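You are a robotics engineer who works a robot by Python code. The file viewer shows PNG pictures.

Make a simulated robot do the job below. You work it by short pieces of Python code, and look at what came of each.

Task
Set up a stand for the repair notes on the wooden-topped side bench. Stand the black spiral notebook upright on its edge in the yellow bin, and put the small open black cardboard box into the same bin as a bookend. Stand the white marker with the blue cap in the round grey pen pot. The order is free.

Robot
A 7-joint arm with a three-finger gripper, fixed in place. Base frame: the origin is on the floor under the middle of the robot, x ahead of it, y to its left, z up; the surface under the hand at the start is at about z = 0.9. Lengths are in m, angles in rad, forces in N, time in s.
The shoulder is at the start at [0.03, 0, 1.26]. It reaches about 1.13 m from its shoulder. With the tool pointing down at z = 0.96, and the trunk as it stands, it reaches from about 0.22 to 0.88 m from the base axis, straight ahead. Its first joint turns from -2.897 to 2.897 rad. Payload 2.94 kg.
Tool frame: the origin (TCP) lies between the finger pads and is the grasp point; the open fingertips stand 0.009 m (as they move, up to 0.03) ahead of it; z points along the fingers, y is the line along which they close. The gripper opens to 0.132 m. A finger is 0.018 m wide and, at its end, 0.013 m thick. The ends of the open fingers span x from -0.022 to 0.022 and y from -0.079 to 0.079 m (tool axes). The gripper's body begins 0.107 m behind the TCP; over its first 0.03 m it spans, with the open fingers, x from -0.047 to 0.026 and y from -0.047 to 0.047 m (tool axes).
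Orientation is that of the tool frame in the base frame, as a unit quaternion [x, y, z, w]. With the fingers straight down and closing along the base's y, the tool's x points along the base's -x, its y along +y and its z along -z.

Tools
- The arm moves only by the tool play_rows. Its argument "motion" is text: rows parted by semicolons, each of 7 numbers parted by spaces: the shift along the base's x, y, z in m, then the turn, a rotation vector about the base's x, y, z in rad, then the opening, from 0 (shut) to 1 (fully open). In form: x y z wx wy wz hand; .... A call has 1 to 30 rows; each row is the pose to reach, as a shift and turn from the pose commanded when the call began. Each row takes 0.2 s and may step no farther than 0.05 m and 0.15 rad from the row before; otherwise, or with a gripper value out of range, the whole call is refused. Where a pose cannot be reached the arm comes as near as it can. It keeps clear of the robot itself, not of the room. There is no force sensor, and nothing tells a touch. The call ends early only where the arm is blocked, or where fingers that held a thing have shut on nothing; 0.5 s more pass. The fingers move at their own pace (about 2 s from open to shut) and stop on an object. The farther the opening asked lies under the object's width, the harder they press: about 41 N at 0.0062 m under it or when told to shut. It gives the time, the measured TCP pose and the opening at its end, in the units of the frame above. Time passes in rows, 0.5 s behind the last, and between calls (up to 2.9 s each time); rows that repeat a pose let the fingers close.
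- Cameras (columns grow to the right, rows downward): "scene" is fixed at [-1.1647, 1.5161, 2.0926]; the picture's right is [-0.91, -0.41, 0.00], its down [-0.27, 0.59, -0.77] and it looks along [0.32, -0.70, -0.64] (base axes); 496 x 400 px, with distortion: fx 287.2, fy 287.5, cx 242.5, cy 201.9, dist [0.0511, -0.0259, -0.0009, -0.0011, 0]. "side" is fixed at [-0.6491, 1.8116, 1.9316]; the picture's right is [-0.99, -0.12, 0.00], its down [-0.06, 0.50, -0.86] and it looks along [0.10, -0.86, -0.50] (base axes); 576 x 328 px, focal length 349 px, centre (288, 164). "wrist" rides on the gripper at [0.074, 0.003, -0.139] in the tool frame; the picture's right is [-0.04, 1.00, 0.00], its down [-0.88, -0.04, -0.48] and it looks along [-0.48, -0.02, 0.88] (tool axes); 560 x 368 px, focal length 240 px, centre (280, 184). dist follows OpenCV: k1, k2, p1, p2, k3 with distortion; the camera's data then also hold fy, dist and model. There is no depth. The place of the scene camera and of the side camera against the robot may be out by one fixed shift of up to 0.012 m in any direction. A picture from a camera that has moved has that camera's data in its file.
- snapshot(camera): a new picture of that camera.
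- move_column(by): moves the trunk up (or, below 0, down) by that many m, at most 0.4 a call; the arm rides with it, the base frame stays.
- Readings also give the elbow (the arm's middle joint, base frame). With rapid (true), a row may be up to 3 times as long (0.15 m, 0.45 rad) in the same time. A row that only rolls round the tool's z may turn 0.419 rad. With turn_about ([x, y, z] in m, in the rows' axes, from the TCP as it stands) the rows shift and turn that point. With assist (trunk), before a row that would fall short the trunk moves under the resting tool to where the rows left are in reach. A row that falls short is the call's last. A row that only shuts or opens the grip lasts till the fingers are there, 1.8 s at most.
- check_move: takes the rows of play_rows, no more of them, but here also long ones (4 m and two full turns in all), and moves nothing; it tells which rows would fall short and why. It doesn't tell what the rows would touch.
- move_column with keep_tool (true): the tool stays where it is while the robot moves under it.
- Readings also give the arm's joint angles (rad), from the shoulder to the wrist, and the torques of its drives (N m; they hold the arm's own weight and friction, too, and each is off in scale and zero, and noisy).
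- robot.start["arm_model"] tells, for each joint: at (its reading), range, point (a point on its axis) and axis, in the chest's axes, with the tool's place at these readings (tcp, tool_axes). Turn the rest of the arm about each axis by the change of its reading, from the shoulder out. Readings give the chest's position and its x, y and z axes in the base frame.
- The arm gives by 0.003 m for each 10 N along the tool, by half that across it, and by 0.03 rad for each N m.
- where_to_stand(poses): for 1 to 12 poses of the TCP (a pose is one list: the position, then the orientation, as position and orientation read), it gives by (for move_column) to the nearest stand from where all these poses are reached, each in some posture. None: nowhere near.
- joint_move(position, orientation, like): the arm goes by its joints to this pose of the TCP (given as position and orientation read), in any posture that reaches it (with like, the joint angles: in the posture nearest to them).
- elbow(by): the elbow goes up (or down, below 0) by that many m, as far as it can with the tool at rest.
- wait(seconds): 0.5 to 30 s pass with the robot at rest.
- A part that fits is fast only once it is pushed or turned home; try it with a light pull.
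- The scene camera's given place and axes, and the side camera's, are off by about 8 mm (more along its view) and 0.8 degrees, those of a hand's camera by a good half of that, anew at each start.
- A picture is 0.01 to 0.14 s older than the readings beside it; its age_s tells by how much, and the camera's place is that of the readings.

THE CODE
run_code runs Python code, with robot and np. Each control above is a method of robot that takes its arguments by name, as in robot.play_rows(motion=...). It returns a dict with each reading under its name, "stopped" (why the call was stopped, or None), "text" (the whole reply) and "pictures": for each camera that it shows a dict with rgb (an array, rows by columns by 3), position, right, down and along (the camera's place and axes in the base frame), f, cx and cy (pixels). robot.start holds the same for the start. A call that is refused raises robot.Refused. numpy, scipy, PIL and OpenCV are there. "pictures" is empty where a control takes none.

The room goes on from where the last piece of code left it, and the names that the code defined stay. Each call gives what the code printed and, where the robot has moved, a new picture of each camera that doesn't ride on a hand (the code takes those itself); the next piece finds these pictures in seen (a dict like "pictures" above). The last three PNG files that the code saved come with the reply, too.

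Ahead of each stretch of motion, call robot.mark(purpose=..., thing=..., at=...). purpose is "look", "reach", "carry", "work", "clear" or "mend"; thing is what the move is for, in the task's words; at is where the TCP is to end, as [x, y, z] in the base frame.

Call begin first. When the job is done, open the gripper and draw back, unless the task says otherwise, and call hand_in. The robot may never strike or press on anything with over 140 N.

Request:
begin()

```text
The code runs in /workdir/runs/start0.
clock: 0.0
position: [0.4, 0.4807, 1.2849]
orientation: [0.0, 1.0, -0.001, -0.001]
finger_gap: 0.132
joint angles: [-0.916, 0.286, 0.155, 1.477, 0.0, 1.218, 0.916]
joint torques: [2.91, -27.64, -22.51, -15.13, 0.15, -0.15, -0.01]
elbow: [0.1498, 0.1553, 1.6573]
trunk travel left (down, up): [-0.324, 0.216]
chest position: [0.0049, 0.0055, 1.2592]
chest axes: [[1.0, -0.0002, -0.0031], [0.0002, 1.0, -0.0043], [0.0031, 0.0043, 1.0]]
at 0 s; pictures: scene, side
```

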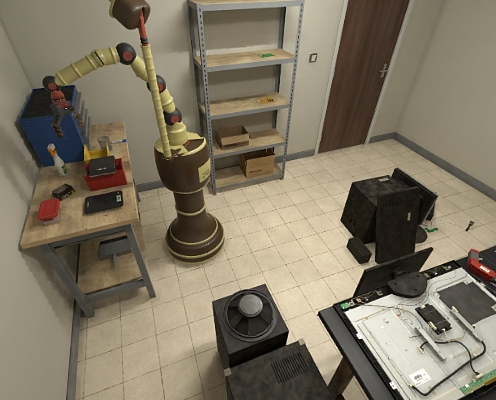

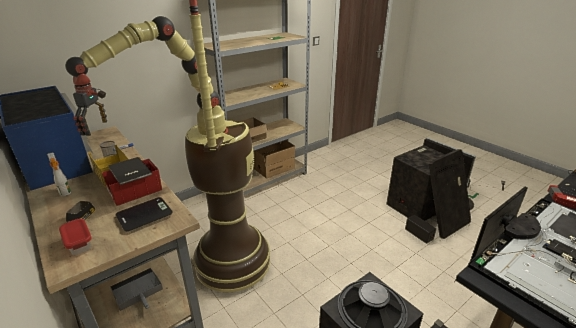

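```python
from PIL import Image
import cv2
print(robot.start.keys())
print(robot.start['arm_model'])
P=robot.start['pictures']
for k,v in P.items():
    print(k,{a:b for a,b in v.items() if a!='rgb'})
def crop(p,box,s,name):
    im=Image.fromarray(p['rgb']).crop(box); im=im.resize((im.width*s,im.height*s),Image.BICUBIC); im.save(name)
crop(P['scene'],(10,100,160,260),6,'a.png')
crop(P['side'],(20,110,210,270),6,'b.png')
w=robot.snapshot(camera='wrist')
print(w['text'])
W0=w['pictures']['wrist']
print({a:b for a,b in W0.items() if a!='rgb'})
crop(W0,(0,0,560,368),2,'c.png')
```

```text
dict_keys(['stopped', 'text', 'clock', 'position', 'orientation', 'finger_gap', 'joint angles', 'joint torques', 'elbow', 'trunk travel left (down, up)', 'chest position', 'chest axes', 'pictures', 'arm_model'])
{'at': [-0.91612, 0.28588, 0.15621, 1.47725, 0.00035, 1.21824, 0.9163], 'range': [[-2.86234, 2.86234], [-1.46608, 2.05949], [-0.45379, 1.65806], [0.03491, 2.56563], [-2.86234, 2.86234], [-2.00713, 2.00713], [-3.00197, 3.00197]], 'point': [[0.0266, -0.0047, -0.1769], [0.026, -0.0055, 0.0011], [0.0638, 0.0436, 0.216], [0.1443, 0.1485, 0.401], [0.2286, 0.2583, 0.3957], [0.3895, 0.468, 0.3012], [0.3899, 0.4685, 0.2312]], 'axis': [[0.0031, 0.0043, -1.0], [-0.7933, 0.6089, 0.0002], [-0.7933, 0.6089, 0.0002], [-0.7933, 0.6089, 0.0002], [0.5733, 0.747, -0.3366], [-0.7932, 0.6089, 0.0004], [0.0053, 0.0076, -1.0]], 'slides': [False, False, False, False, False, False, False], 'tcp': [0.3909, 0.47, 0.0332], 'tool_axes': [[-1.0, 0.0003, -0.0053], [0.0002, 1.0, 0.0076], [0.0053, 0.0076, -1.0]]}
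scene {'position': array([-1.1647,  1.5161,  2.0926]), 'right': array([-0.9109, -0.4126,  0.    ]), 'down': array([-0.2651,  0.5852, -0.7664]), 'along': array([ 0.3162, -0.6981, -0.6424]), 'f': 287.2, 'cx': 242.5, 'cy': 201.9, 'fy': 287.5, 'dist': array([ 0.0511, -0.0259, -0.0009, -0.0011,  0.    ]), 'model': 'radial', 'age_s': 0.085}
wrist {'position': array([0.3266, 0.485 , 1.423 ]), 'right': array([ 4.520e-02,  9.989e-01, -3.000e-04]), 'down': array([ 0.8794, -0.0397,  0.4744]), 'along': array([ 0.4739, -0.0217, -0.8803]), 'f': 240.4, 'cx': 280.0, 'cy': 184.0, 'age_s': 0.078}
side {'position': array([-0.6491,  1.8116,  1.9316]), 'right': array([-0.9928, -0.1197,  0.    ]), 'down': array([-0.0602,  0.4999, -0.864 ]), 'along': array([ 0.1034, -0.8578, -0.5035]), 'f': 349.4, 'cx': 288.0, 'cy': 164.0, 'age_s': 0.103}
taken
{'position': array([0.3266, 0.485 , 1.423 ]), 'right': array([ 4.520e-02,  9.989e-01, -3.000e-04]), 'down': array([ 0.8794, -0.0397,  0.4744]), 'along': array([ 0.4739, -0.0217, -0.8803]), 'f': 240.4, 'cx': 280.0, 'cy': 184.0, 'age_s': 0.078}
at 0 s; pictures: a.png, b.png, c.png
```

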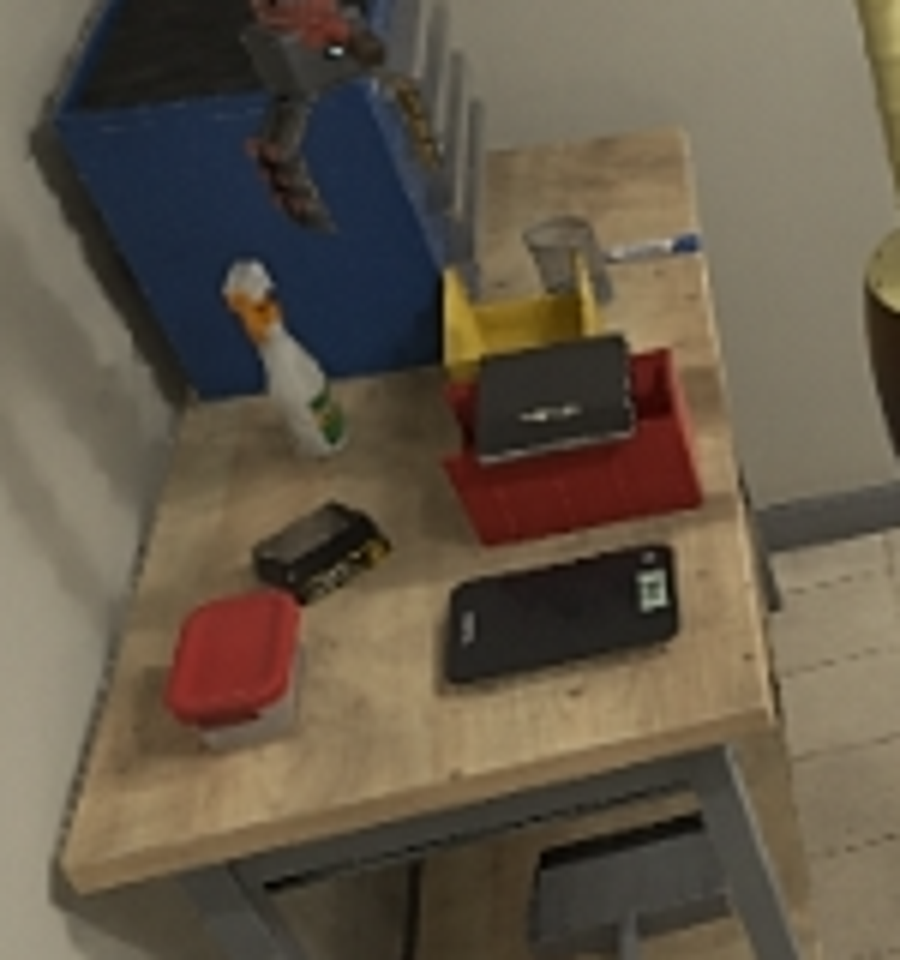

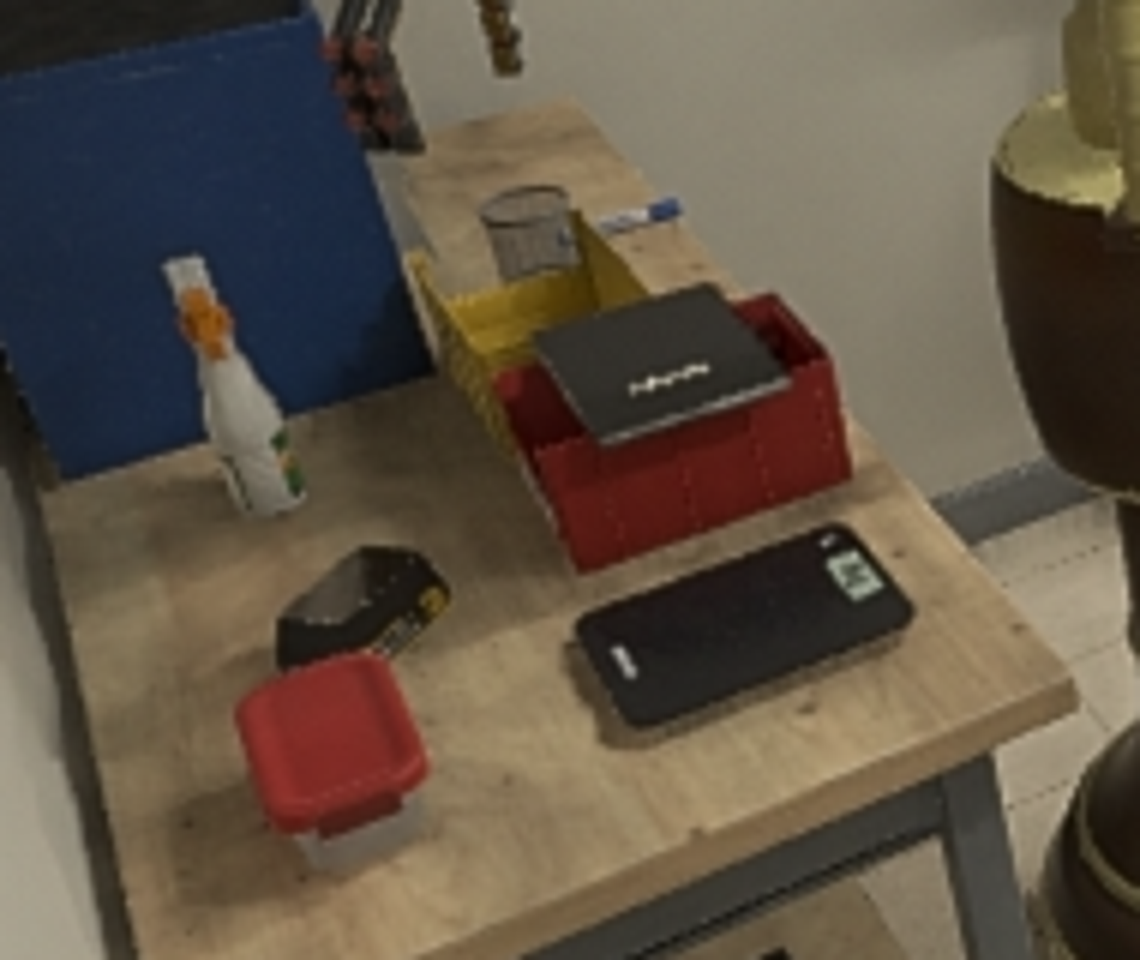

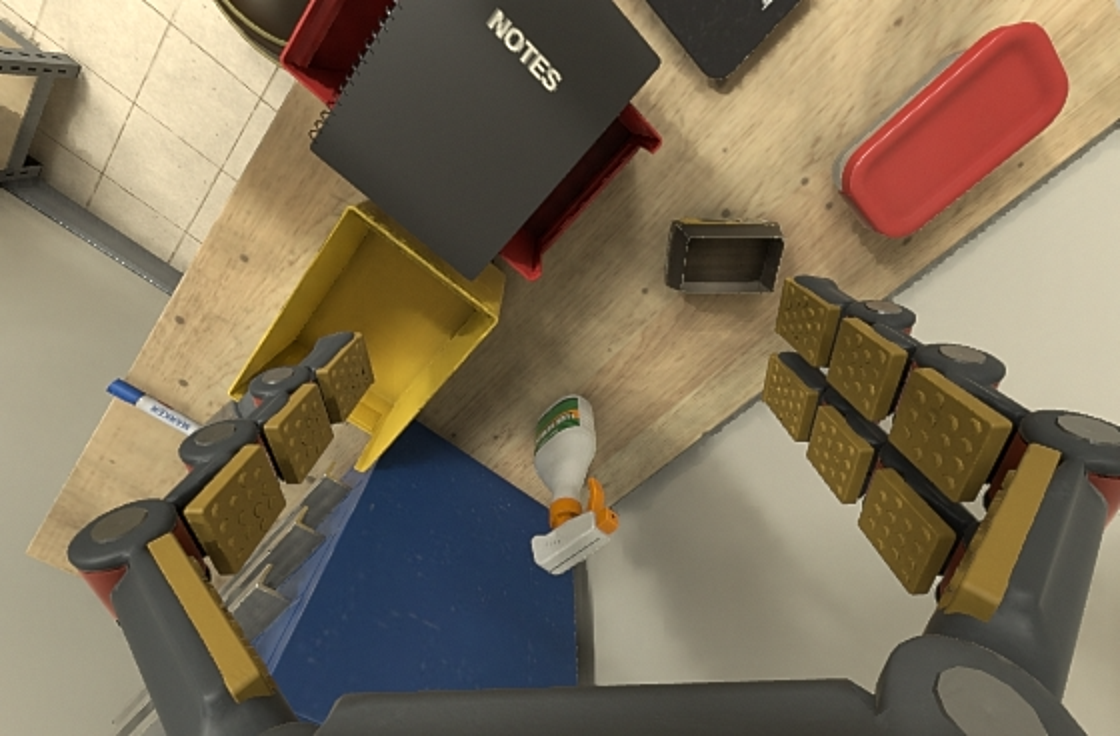

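```python
from scipy.spatial.transform import Rotation as R
np.set_printoptions(precision=4,suppress=True)
def ray(p,u,v):
    if 'dist' in p:
        K=np.array([[p['f'],0,p['cx']],[0,p.get('fy',p['f']),p['cy']],[0,0,1]])
        x,y=cv2.undistortPoints(np.array([[[u,v]]],float),K,np.array(p['dist']))[0,0]
    else:
        x=(u-p['cx'])/p['f'];y=(v-p['cy'])/p['f']
    d=np.array(p['along'])+x*np.array(p['right'])+y*np.array(p['down'])
    return np.array(p['position']),d/np.linalg.norm(d)
def onz(p,u,v,z):
    o,d=ray(p,u,v);return o+d*(z-o[2])/d[2]
def tri(*obs):
    A=np.zeros((3,3));b=np.zeros(3);rs=[]
    for p,u,v in obs:
        o,d=ray(p,u,v);M=np.eye(3)-np.outer(d,d);A+=M;b+=M@o;rs.append((o,M))
    X=np.linalg.solve(A,b)
    return X,[round(float(np.linalg.norm(M@(X-o))),4) for o,M in rs]
def proj(p,X):
    X=np.atleast_2d(X)-np.array(p['position'])
    c=np.stack([X@p['right'],X@p['down'],X@p['along']],1)
    x=c[:,0]/c[:,2];y=c[:,1]/c[:,2]
    if 'dist' in p:
        k1,k2,p1,p2,k3=p['dist'];r2=x*x+y*y;f=1+k1*r2+k2*r2**2+k3*r2**3
        x,y=x*f+2*p1*x*y+p2*(r2+2*x*x),y*f+p1*(r2+2*y*y)+2*p2*x*y
    return np.stack([p['cx']+p['f']*x,p['cy']+p.get('fy',p['f'])*y],1)
from PIL import ImageDraw
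def view(p,box,s,name,lines=(),pts=(),grid=0,gamma=1.0):
    a=p['rgb']
    if gamma!=1: a=(255*(a/255.)**gamma).astype(np.uint8)
    im=Image.fromarray(a).crop(box); im=im.resize((im.width*s,im.height*s),Image.BICUBIC)
    d=ImageDraw.Draw(im)
    T=lambda q:((q[0]-box[0])*s,(q[1]-box[1])*s)
    if grid:
        for u in range((box[0]//grid+1)*grid,box[2],grid):
            x=(u-box[0])*s; d.line([(x,0),(x,8)],fill=(0,255,255)); d.text((x+2,8),str(u),fill=(0,255,255))
            for v in range((box[1]//grid+1)*grid,box[3],grid):
                y=(v-box[1])*s; d.ellipse([x-1,y-1,x+1,y+1],fill=(0,255,255))
        for v in range((box[1]//grid+1)*grid,box[3],grid):
            y=(v-box[1])*s; d.line([(0,y),(8,y)],fill=(0,255,255)); d.text((10,y-4),str(v),fill=(0,255,255))
    for L in lines:
        q=proj(p,np.array(L)); d.line([T(x) for x in q],fill=(0,255,0),width=1)
    for X in pts:
        x,y=T(proj(p,np.array(X))[0]); d.ellipse([x-3,y-3,x+3,y+3],outline=(255,0,255))
    im.save(name)
S0=P['scene'];D0=P['side']
view(W0,(40,0,340,250),4,'a.png',grid=20)
view(D0,(75,130,175,215),11,'b.png',grid=10,gamma=0.7)
view(S0,(70,125,140,200),12,'c.png',grid=10,gamma=0.7)
```

```text
at 0 s; pictures: a.png, b.png, c.png
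```

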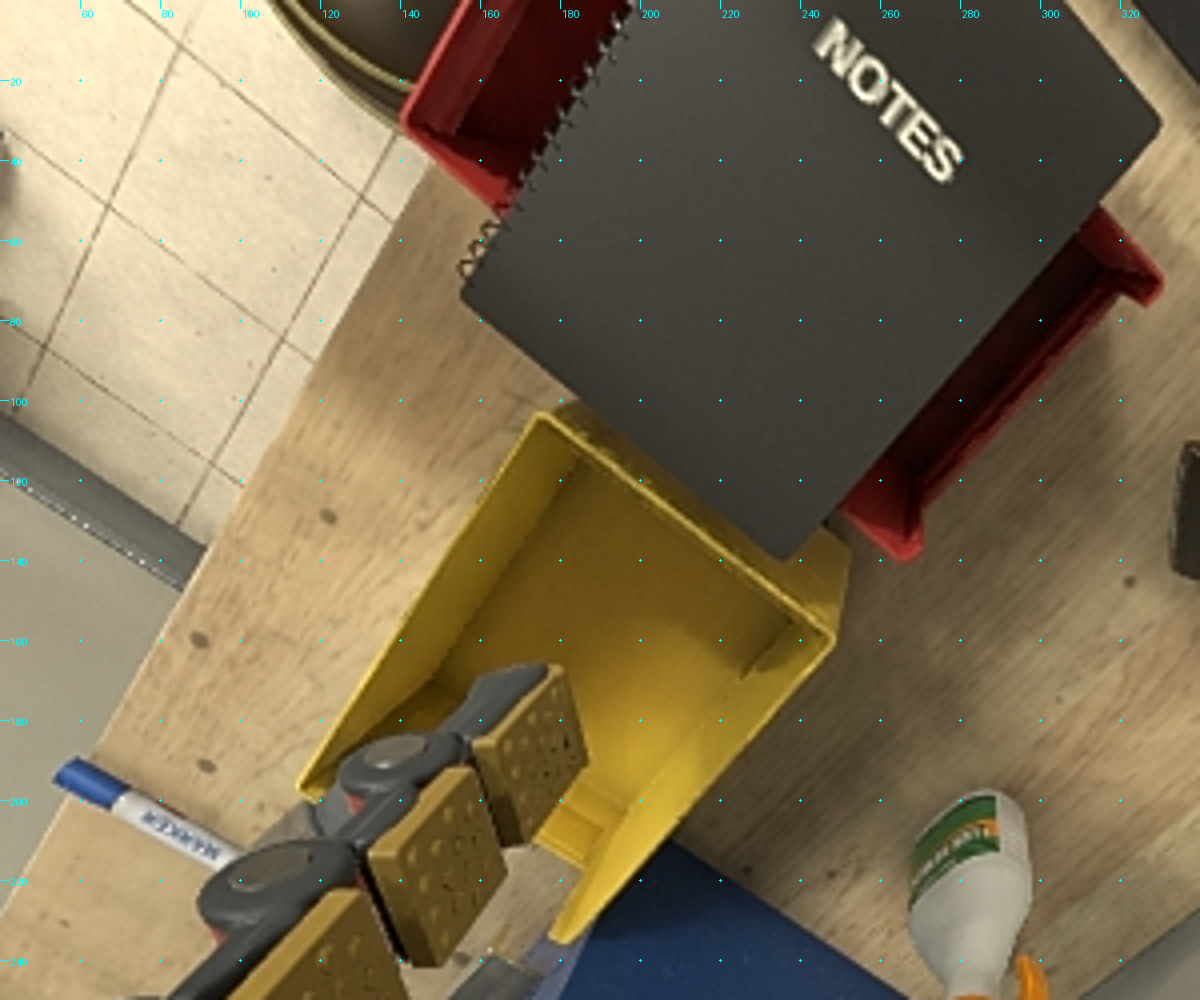

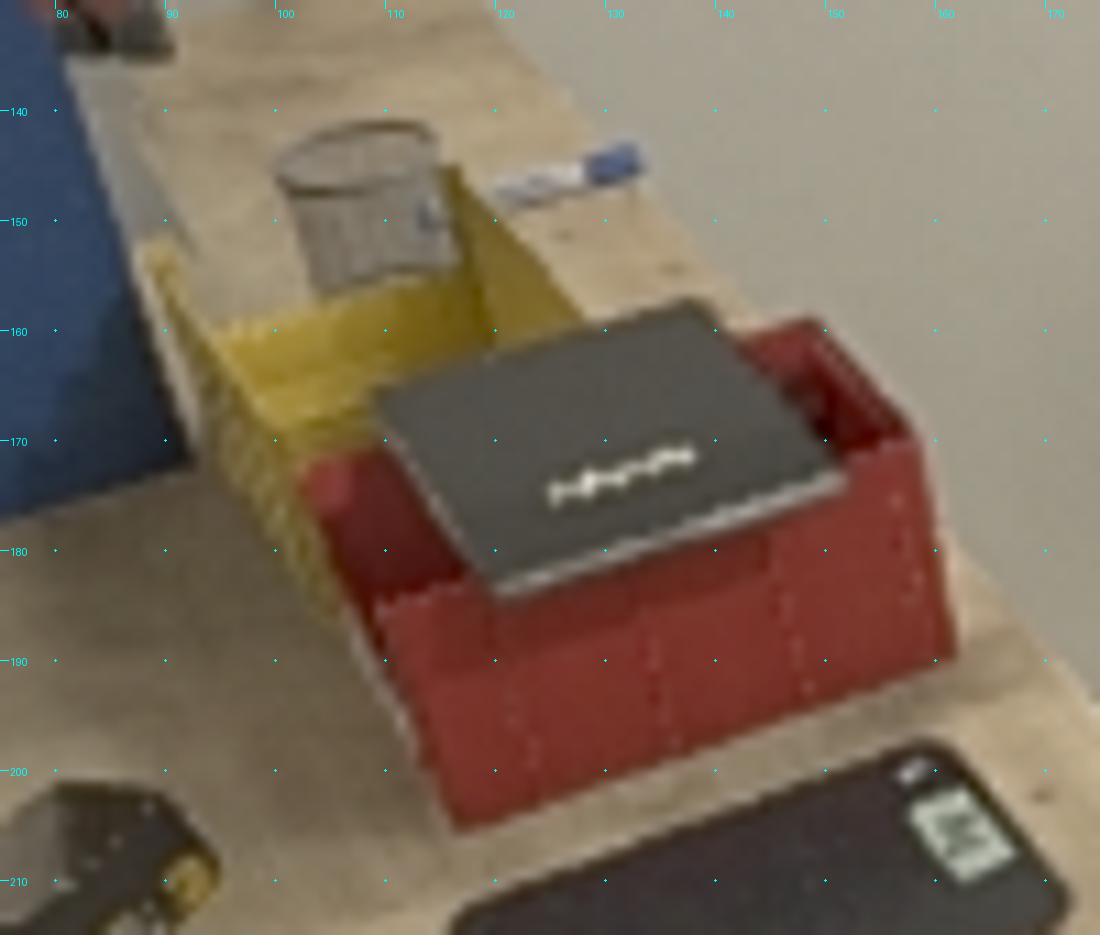

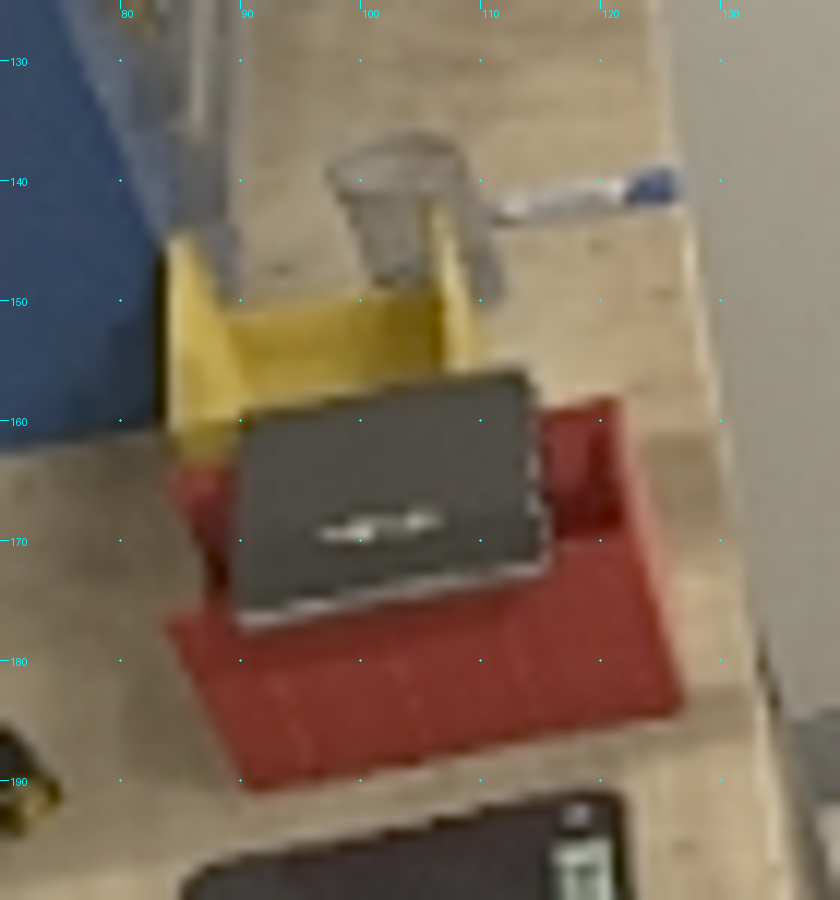

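```python
def T(n,*o):
    X,e=tri(*o);print(n,X,e);return X
nA=T('nb far-wall',(W0,237,140.5),(D0,108,165.7),(S0,90,159.3))
nB=T('nb far-robot',(W0,155,74),(D0,138.5,157),(S0,113.7,155.7))
nC=T('nb near-wall',(W0,330.5,31),(D0,120,183),(S0,89.7,176))
nD=T('nb near-robot',(D0,151.7,172.8),(S0,115.5,171.6))
yA=T('y front wall tip',(W0,179.5,235),(D0,88.5,152),(S0,84.7,144.5))
yB=T('y front robot tip',(W0,115,197),(D0,116,145),(S0,106.3,142))
rA=T('r far wall',(W0,267,139),(D0,102,173),(S0,84,164.3))
rB=T('r far robot',(W0,140,31),(D0,149,159),(S0,121.5,158))
rC=T('r near wall',(W0,330,71),(D0,109,185),(S0,84,176.5))
mk=T('marker cap end',(W0,56,192.5),(D0,133,144.3),(S0,126.3,140.3))
mk2=T('marker cap start',(W0,70,199.5),(D0,128.2,145.5),(S0,122,141))
pot=T('pot top',(D0,107.5,144.2),(S0,103.2,138.7))
T('red bottom near wall',(D0,116.5,205.7),(S0,90.5,191.3))
T('red bottom near robot',(D0,162,189.5),(S0,127,184.3))
view(W0,(300,70,420,180),9,'a.png',grid=10,gamma=0.6)
view(D0,(50,185,110,255),14,'b.png',grid=10,gamma=0.6)
view(S0,(30,170,90,230),15,'c.png',grid=10,gamma=0.6)
```

```text
nb far-wall [0.4436 0.4119 1.0492] [0.0022, 0.0157, 0.0143]
nb far-robot [0.3397 0.3066 1.0468] [0.0034, 0.0172, 0.0147]
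nb near-wall [0.3004 0.5538 1.0465] [0.0021, 0.0145, 0.0135]
nb near-robot [0.1734 0.4732 1.0642] [0.0122, 0.0122]
y front wall tip [0.6401 0.2714 1.0427] [0.0045, 0.0164, 0.016]
y front robot tip [0.5447 0.168  1.0369] [0.0036, 0.0164, 0.0132]
r far wall [0.4491 0.4605 1.036 ] [0.0028, 0.0157, 0.0156]
r far robot [0.2875 0.2958 1.0341] [0.0024, 0.0171, 0.0156]
r near wall [0.3511 0.5588 1.0332] [0.0015, 0.011, 0.011]
marker cap end [ 0.5856 -0.0522  0.9322] [0.0043, 0.0208, 0.0168]
marker cap start [ 0.6028 -0.0238  0.9364] [0.0048, 0.021, 0.0164]
pot top [0.6129 0.137  1.0266] [0.0177, 0.0177]
red bottom near wall [0.3233 0.5816 0.9366] [0.0125, 0.0125]
red bottom near robot [0.1671 0.4262 0.9364] [0.0123, 0.0123]
at 0 s; pictures: a.png, b.png, c.png
```

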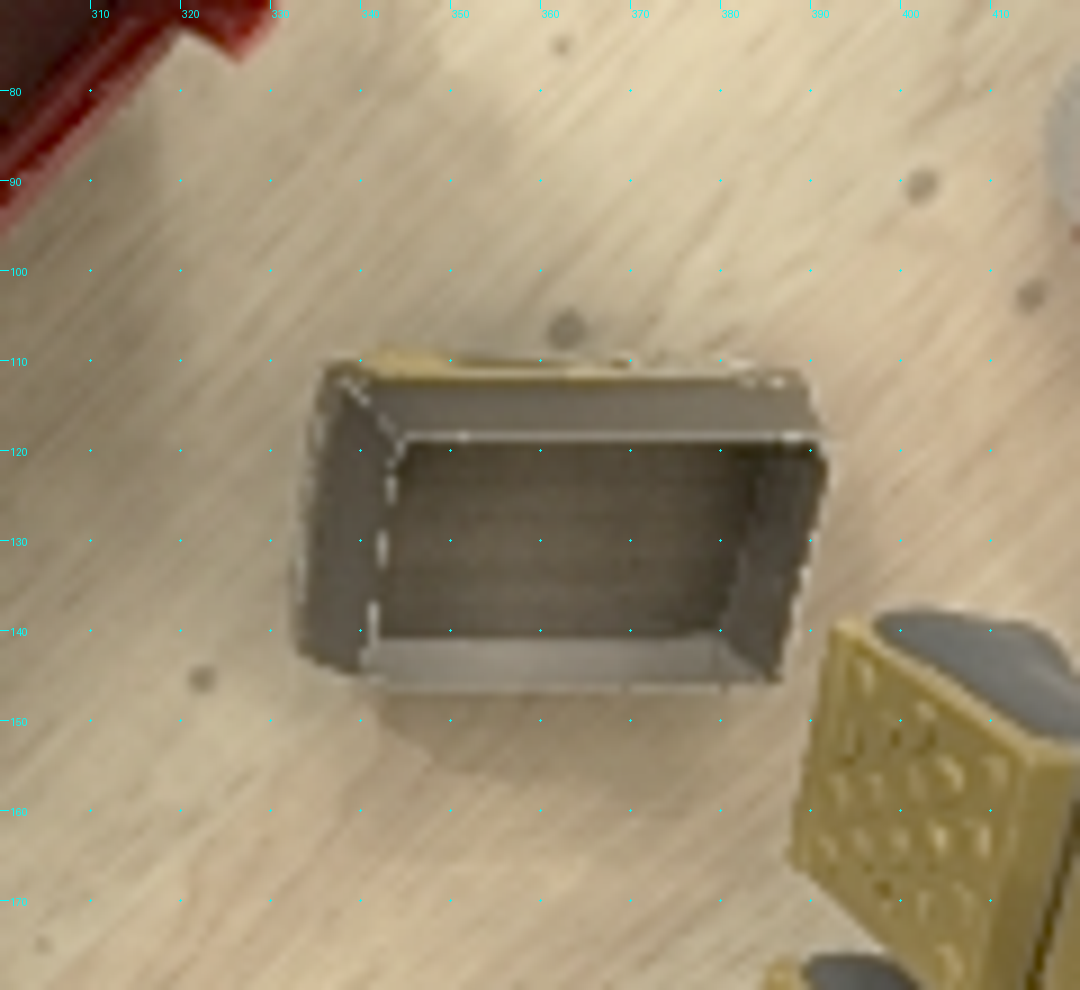

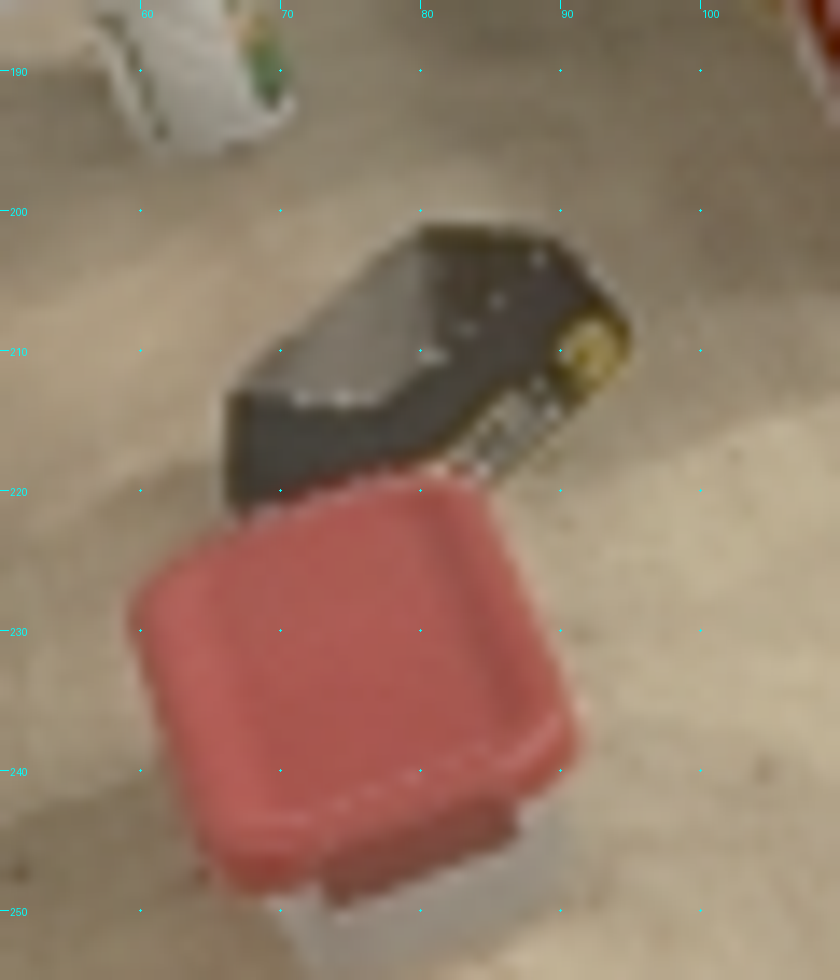

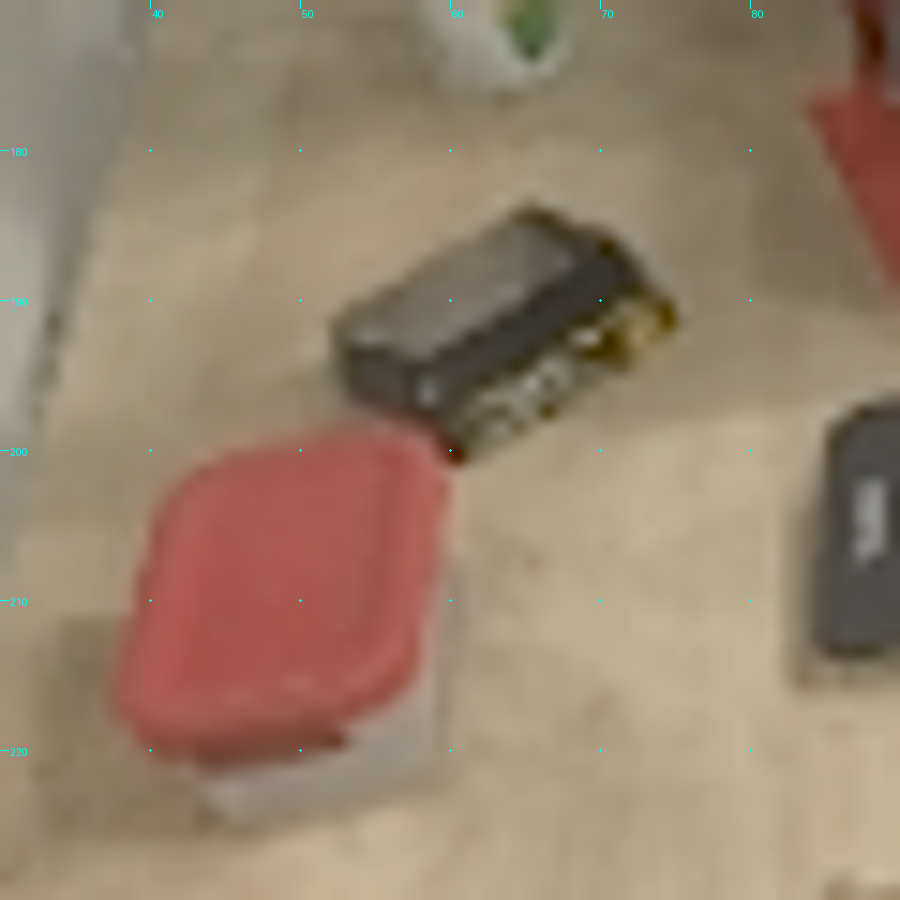

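```python
U=np.array([-1,1,0])/2**.5;V=np.array([1,1,0])/2**.5;Z=np.array([0,0,1.])
def uv(X): X=np.array(X);return np.array([X@U,X@V,X[2]])
def xyz(u,v,z): return u*U+v*V+z*Z
for z in (0.94,0.95,0.96):
    c=np.array([onz(W0,*q,z) for q in [(345,118.5),(391,118.5),(386.5,146),(341,146)]]);print(z,c.mean(0),np.linalg.norm(c-np.roll(c,1,0),axis=1),c)
print('bottom',[onz(W0,*q,0.9) for q in [(336,110),(332.5,142)]])
print('yellow rim',[uv(onz(W0,*q,1.03)) for q in [(175,103.5),(248,159.5),(179.5,235),(115,197)]])
print('yellow floor',[uv(onz(W0,*q,0.905)) for q in [(184,115),(148,170),(192,208),(238,156)]])
print('chest corner',uv(onz(W0,208,210,0.9)),uv(onz(W0,266,249,0.9)))
print('bottle',tri((W0,285,275),(D0,51,154),(S0,51,145)))
AM=robot.start['arm_model']
def fk(q,chest=np.array([0.0049,0.0055,1.2592]),CA=np.array(robot.start['chest axes']).T,allp=False):
    Rm=np.eye(3);t=np.zeros(3);ps=[]
    for i in range(7):
        a=np.array(AM['axis'][i]);a=a/np.linalg.norm(a);p=np.array(AM['point'][i])
        ps.append(chest+CA@(Rm@p+t))
        Ri=R.from_rotvec(a*(q[i]-AM['at'][i])).as_matrix()
        t=t+Rm@(p-Ri@p);Rm=Rm@Ri
    pos=chest+CA@(Rm@np.array(AM['tcp'])+t);Ro=CA@Rm@np.array(AM['tool_axes']).T
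    return (pos,Ro,np.array(ps)) if allp else (pos,Ro)
print(fk(robot.start['joint angles']))
view(D0,(55,45,125,145),10,'a.png',grid=10,gamma=0.7)
view(S0,(30,65,100,145),12,'b.png',grid=10,gamma=0.7)
```

```text
0.94 [0.4752 0.6539 0.94  ] [0.0573 0.0915 0.0574 0.0957] [[0.4445 0.609  0.94  ]
 [0.4487 0.7004 0.94  ]
 [0.506  0.7009 0.94  ]
 [0.5017 0.6053 0.94  ]]
0.95 [0.4722 0.6504 0.95  ] [0.0561 0.0896 0.0562 0.0937] [[0.4421 0.6064 0.95  ]
 [0.4461 0.696  0.95  ]
 [0.5023 0.6964 0.95  ]
 [0.4981 0.6029 0.95  ]]
0.96 [0.4691 0.6469 0.96  ] [0.0549 0.0877 0.055  0.0917] [[0.4396 0.6039 0.96  ]
 [0.4436 0.6915 0.96  ]
 [0.4986 0.692  0.96  ]
 [0.4945 0.6004 0.96  ]]
bottom [array([0.4355, 0.5987, 0.9   ]), array([0.5058, 0.5954, 0.9   ])]
yellow rim [array([-0.0496,  0.4977,  1.03  ]), array([-0.0463,  0.642 ,  1.03  ]), array([-0.2763,  0.643 ,  1.03  ]), array([-0.2782,  0.5027,  1.03  ])]
yellow floor [array([-0.1088,  0.4997,  0.905 ]), array([-0.2777,  0.5053,  0.905 ]), array([-0.2999,  0.6415,  0.905 ]), array([-0.1054,  0.6412,  0.905 ])]
chest corner [-0.2809  0.6766  0.9   ] [-0.2812  0.878   0.9   ]
bottle (array([0.6634, 0.4813, 1.1371]), [0.0056, 0.0109, 0.0155])
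(array([0.3964, 0.4758, 1.2898]), array([[-1.    ,  0.0001,  0.0034],
       [ 0.0002,  1.    ,  0.0044],
       [-0.0034,  0.0044, -1.    ]]))
at 0 s; pictures: a.png, b.png
```

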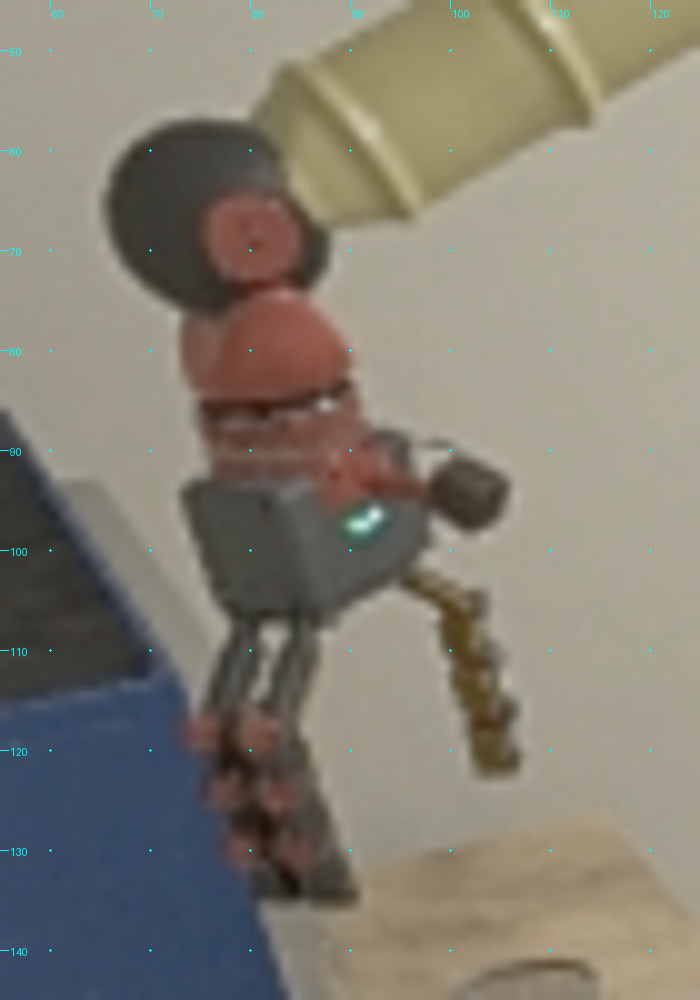

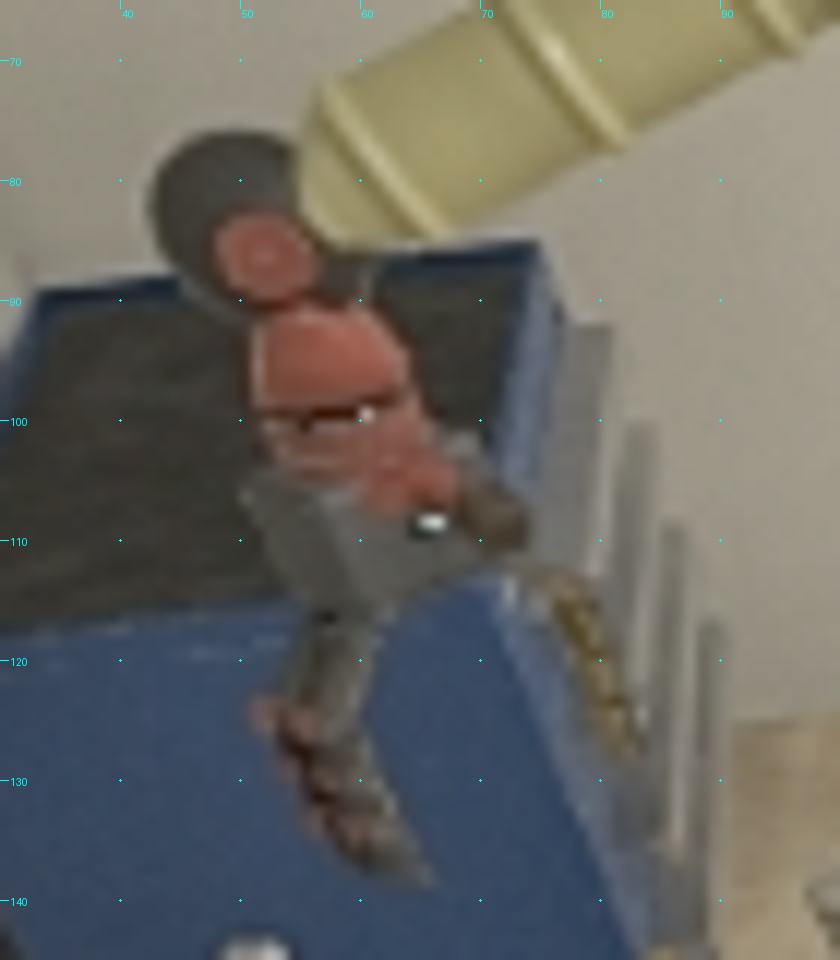

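```python
from scipy.spatial.transform import Slerp
class C: pass
C.p=np.array(robot.start['position']);C.R=R.from_quat(robot.start['orientation']);C.g=1.0;C.last=robot.start
SH=[dict(pic=W0,p=np.array(robot.start['position']),R=C.R)]
def ori(zax,xax):
    z=np.array(zax,float);z/=np.linalg.norm(z);x=np.array(xax,float);x=x-z*(x@z);x/=np.linalg.norm(x)
    return R.from_matrix(np.stack([x,np.cross(z,x),z],1))
def down(deg): return ori([0,0,-1],[np.cos(np.radians(deg)),np.sin(np.radians(deg)),0])
def plan(wps,dl=0.04,da=0.13,smooth=0.0,ease=True,start=None):
    # wps: (p,R,g). one flowing path, corners rounded by `smooth` (in rows)
    W=[start or (C.p,C.R,C.g)]+list(wps)
    s=[0]
    for a,b in zip(W,W[1:]):
        s.append(s[-1]+max(np.linalg.norm(np.array(b[0])-a[0])/dl,(b[1]*a[1].inv()).magnitude()/da,1e-3))
    s=np.array(s);L=s[-1]
    sl=Slerp(s,R.concatenate([w[1] for w in W]));Pp=np.array([w[0] for w in W]);G=[w[2] for w in W]
    n=int(np.ceil(L+(1 if ease else 0)))
    wt=np.ones(n)
    if ease and n>1: wt[0]=wt[-1]=0.5
    ts=np.cumsum(wt)/wt.sum()*L
    out=[]
    for t in ts:
        t=min(t,L);h=min(smooth,t,L-t);tt=np.clip(t+np.linspace(-h,h,9),0,L)
        out.append((np.array([np.interp(tt,s,Pp[:,k]).mean() for k in range(3)]),sl(tt).mean(),float(np.interp(t,s,G))))
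    return out
def rows(ps):
    return '; '.join(' '.join('%.5f'%x for x in [*(p-C.p),*(r*C.R.inv()).as_rotvec(),g]) for p,r,g in ps)
def report(r):
    Rm=R.from_quat(r['orientation'])
    print('t',r['clock'],'stop',r['stopped'],'p',r['position'],'uv',uv(r['position']),'err',np.array(r['position'])-C.p,(Rm*C.R.inv()).as_rotvec(),'gap',r['finger_gap'],'\n q',r['joint angles'],'tau',r['joint torques'],'chest',r['chest position'])
def play(ps):
    for i in range(0,len(ps),30):
        ch=ps[i:i+30]
        r=robot.play_rows(motion=rows(ch));C.last=r
        C.p,C.R,C.g=ch[-1];report(r)
        if r['stopped']: print(r['text']);raise RuntimeError('stopped')
    return r
def check(ps): print(robot.check_move(motion=rows(ps))['text'])
def snap(name=None,g=0.8):
    p=robot.snapshot(camera='wrist')['pictures']['wrist']
    SH.append(dict(pic=p,p=np.array(C.last['position']),R=R.from_quat(C.last['orientation'])))
    if name: view(p,(0,0,560,368),2,name,grid=40,gamma=g)
    return p
check(plan([(np.array([0.472,0.65,1.06]),down(270),0.75),(np.array([0.472,0.65,0.94]),down(270),0.75)]))
robot.mark(purpose='reach',thing='small open black cardboard box',at=[0.472,0.65,0.945])
play(plan([(np.array([0.425,0.54,1.215]),down(220),0.85)]))
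W1=snap('a.png')
```

```text
every row is in reach
t 3.1 stop None p [0.4227, 0.5399, 1.2164] uv [0.0829 0.6807 1.2164] err [-0.0023 -0.0001  0.0014] [ 0.0007 -0.0019  0.0016] gap 0.1113 
 q [-0.944, 0.454, 0.176, 1.351, -0.002, 1.152, 0.244] tau [3.08, -32.78, -24.53, -15.83, 0.25, 0.06, -0.02] chest [0.0044, 0.0069, 1.2589]
at 3 s; pictures: scene, side, a.png
```

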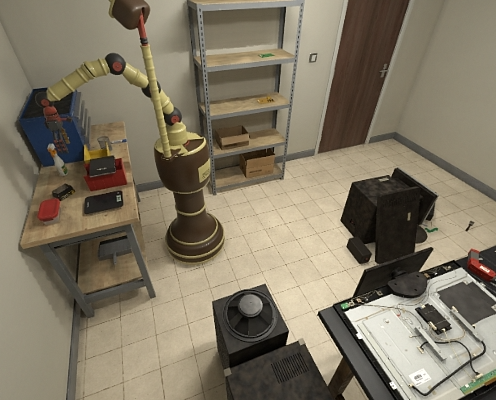

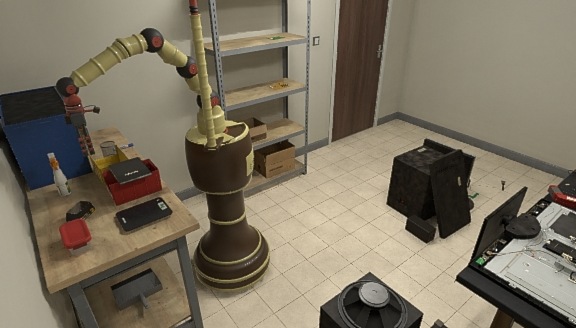

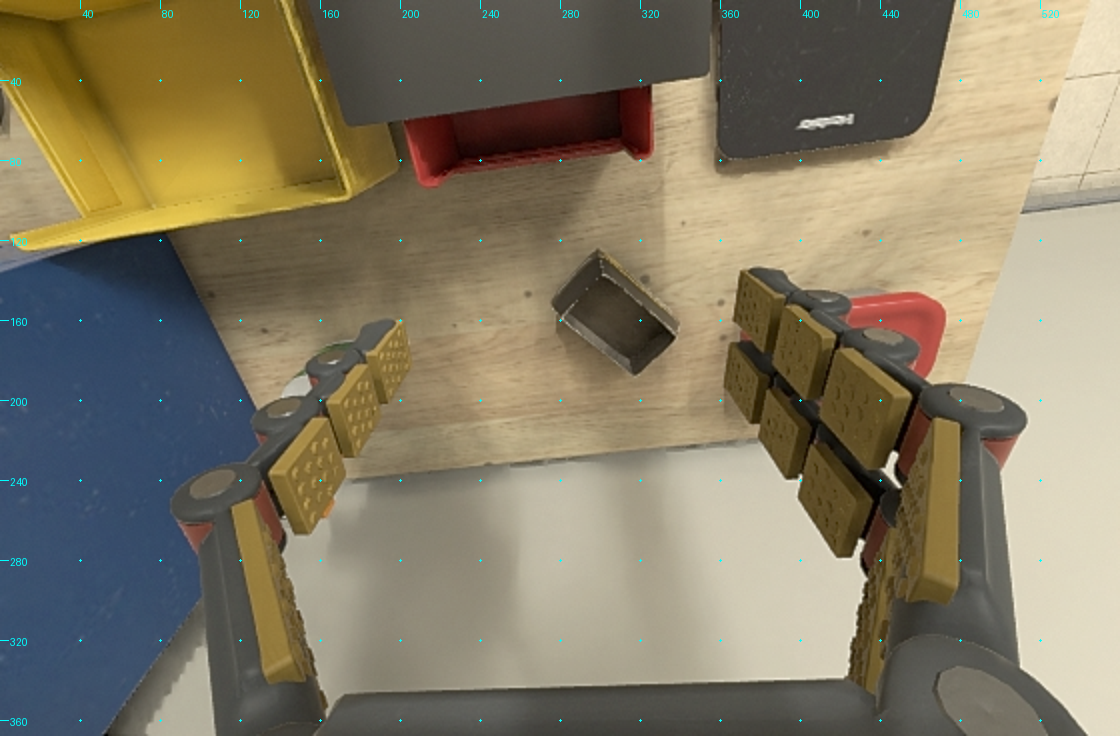

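```python
play(plan([(np.array([0.472,0.648,1.05]),down(270),0.75)]))
W2=snap('a.png')
view(W1,(0,0,240,140),5,'b.png',grid=20,gamma=0.9)
view(W1,(190,0,430,200),5,'c.png',grid=20,gamma=0.8)
```

```text
t 5.2 stop None p [0.4699, 0.6472, 1.0499] uv [0.1254 0.7899 1.0499] err [-0.0021 -0.0008 -0.0001] [ 0.      0.0057 -0.0014] gap 0.0992 
 q [-0.972, 0.885, 0.162, 0.998, 0.007, 1.094, -0.602] tau [2.84, -40.98, -27.19, -14.79, 0.16, -0.01, 0.01] chest [0.0064, 0.0079, 1.2592]
at 5 s; pictures: scene, side, a.png, b.png, c.png
```

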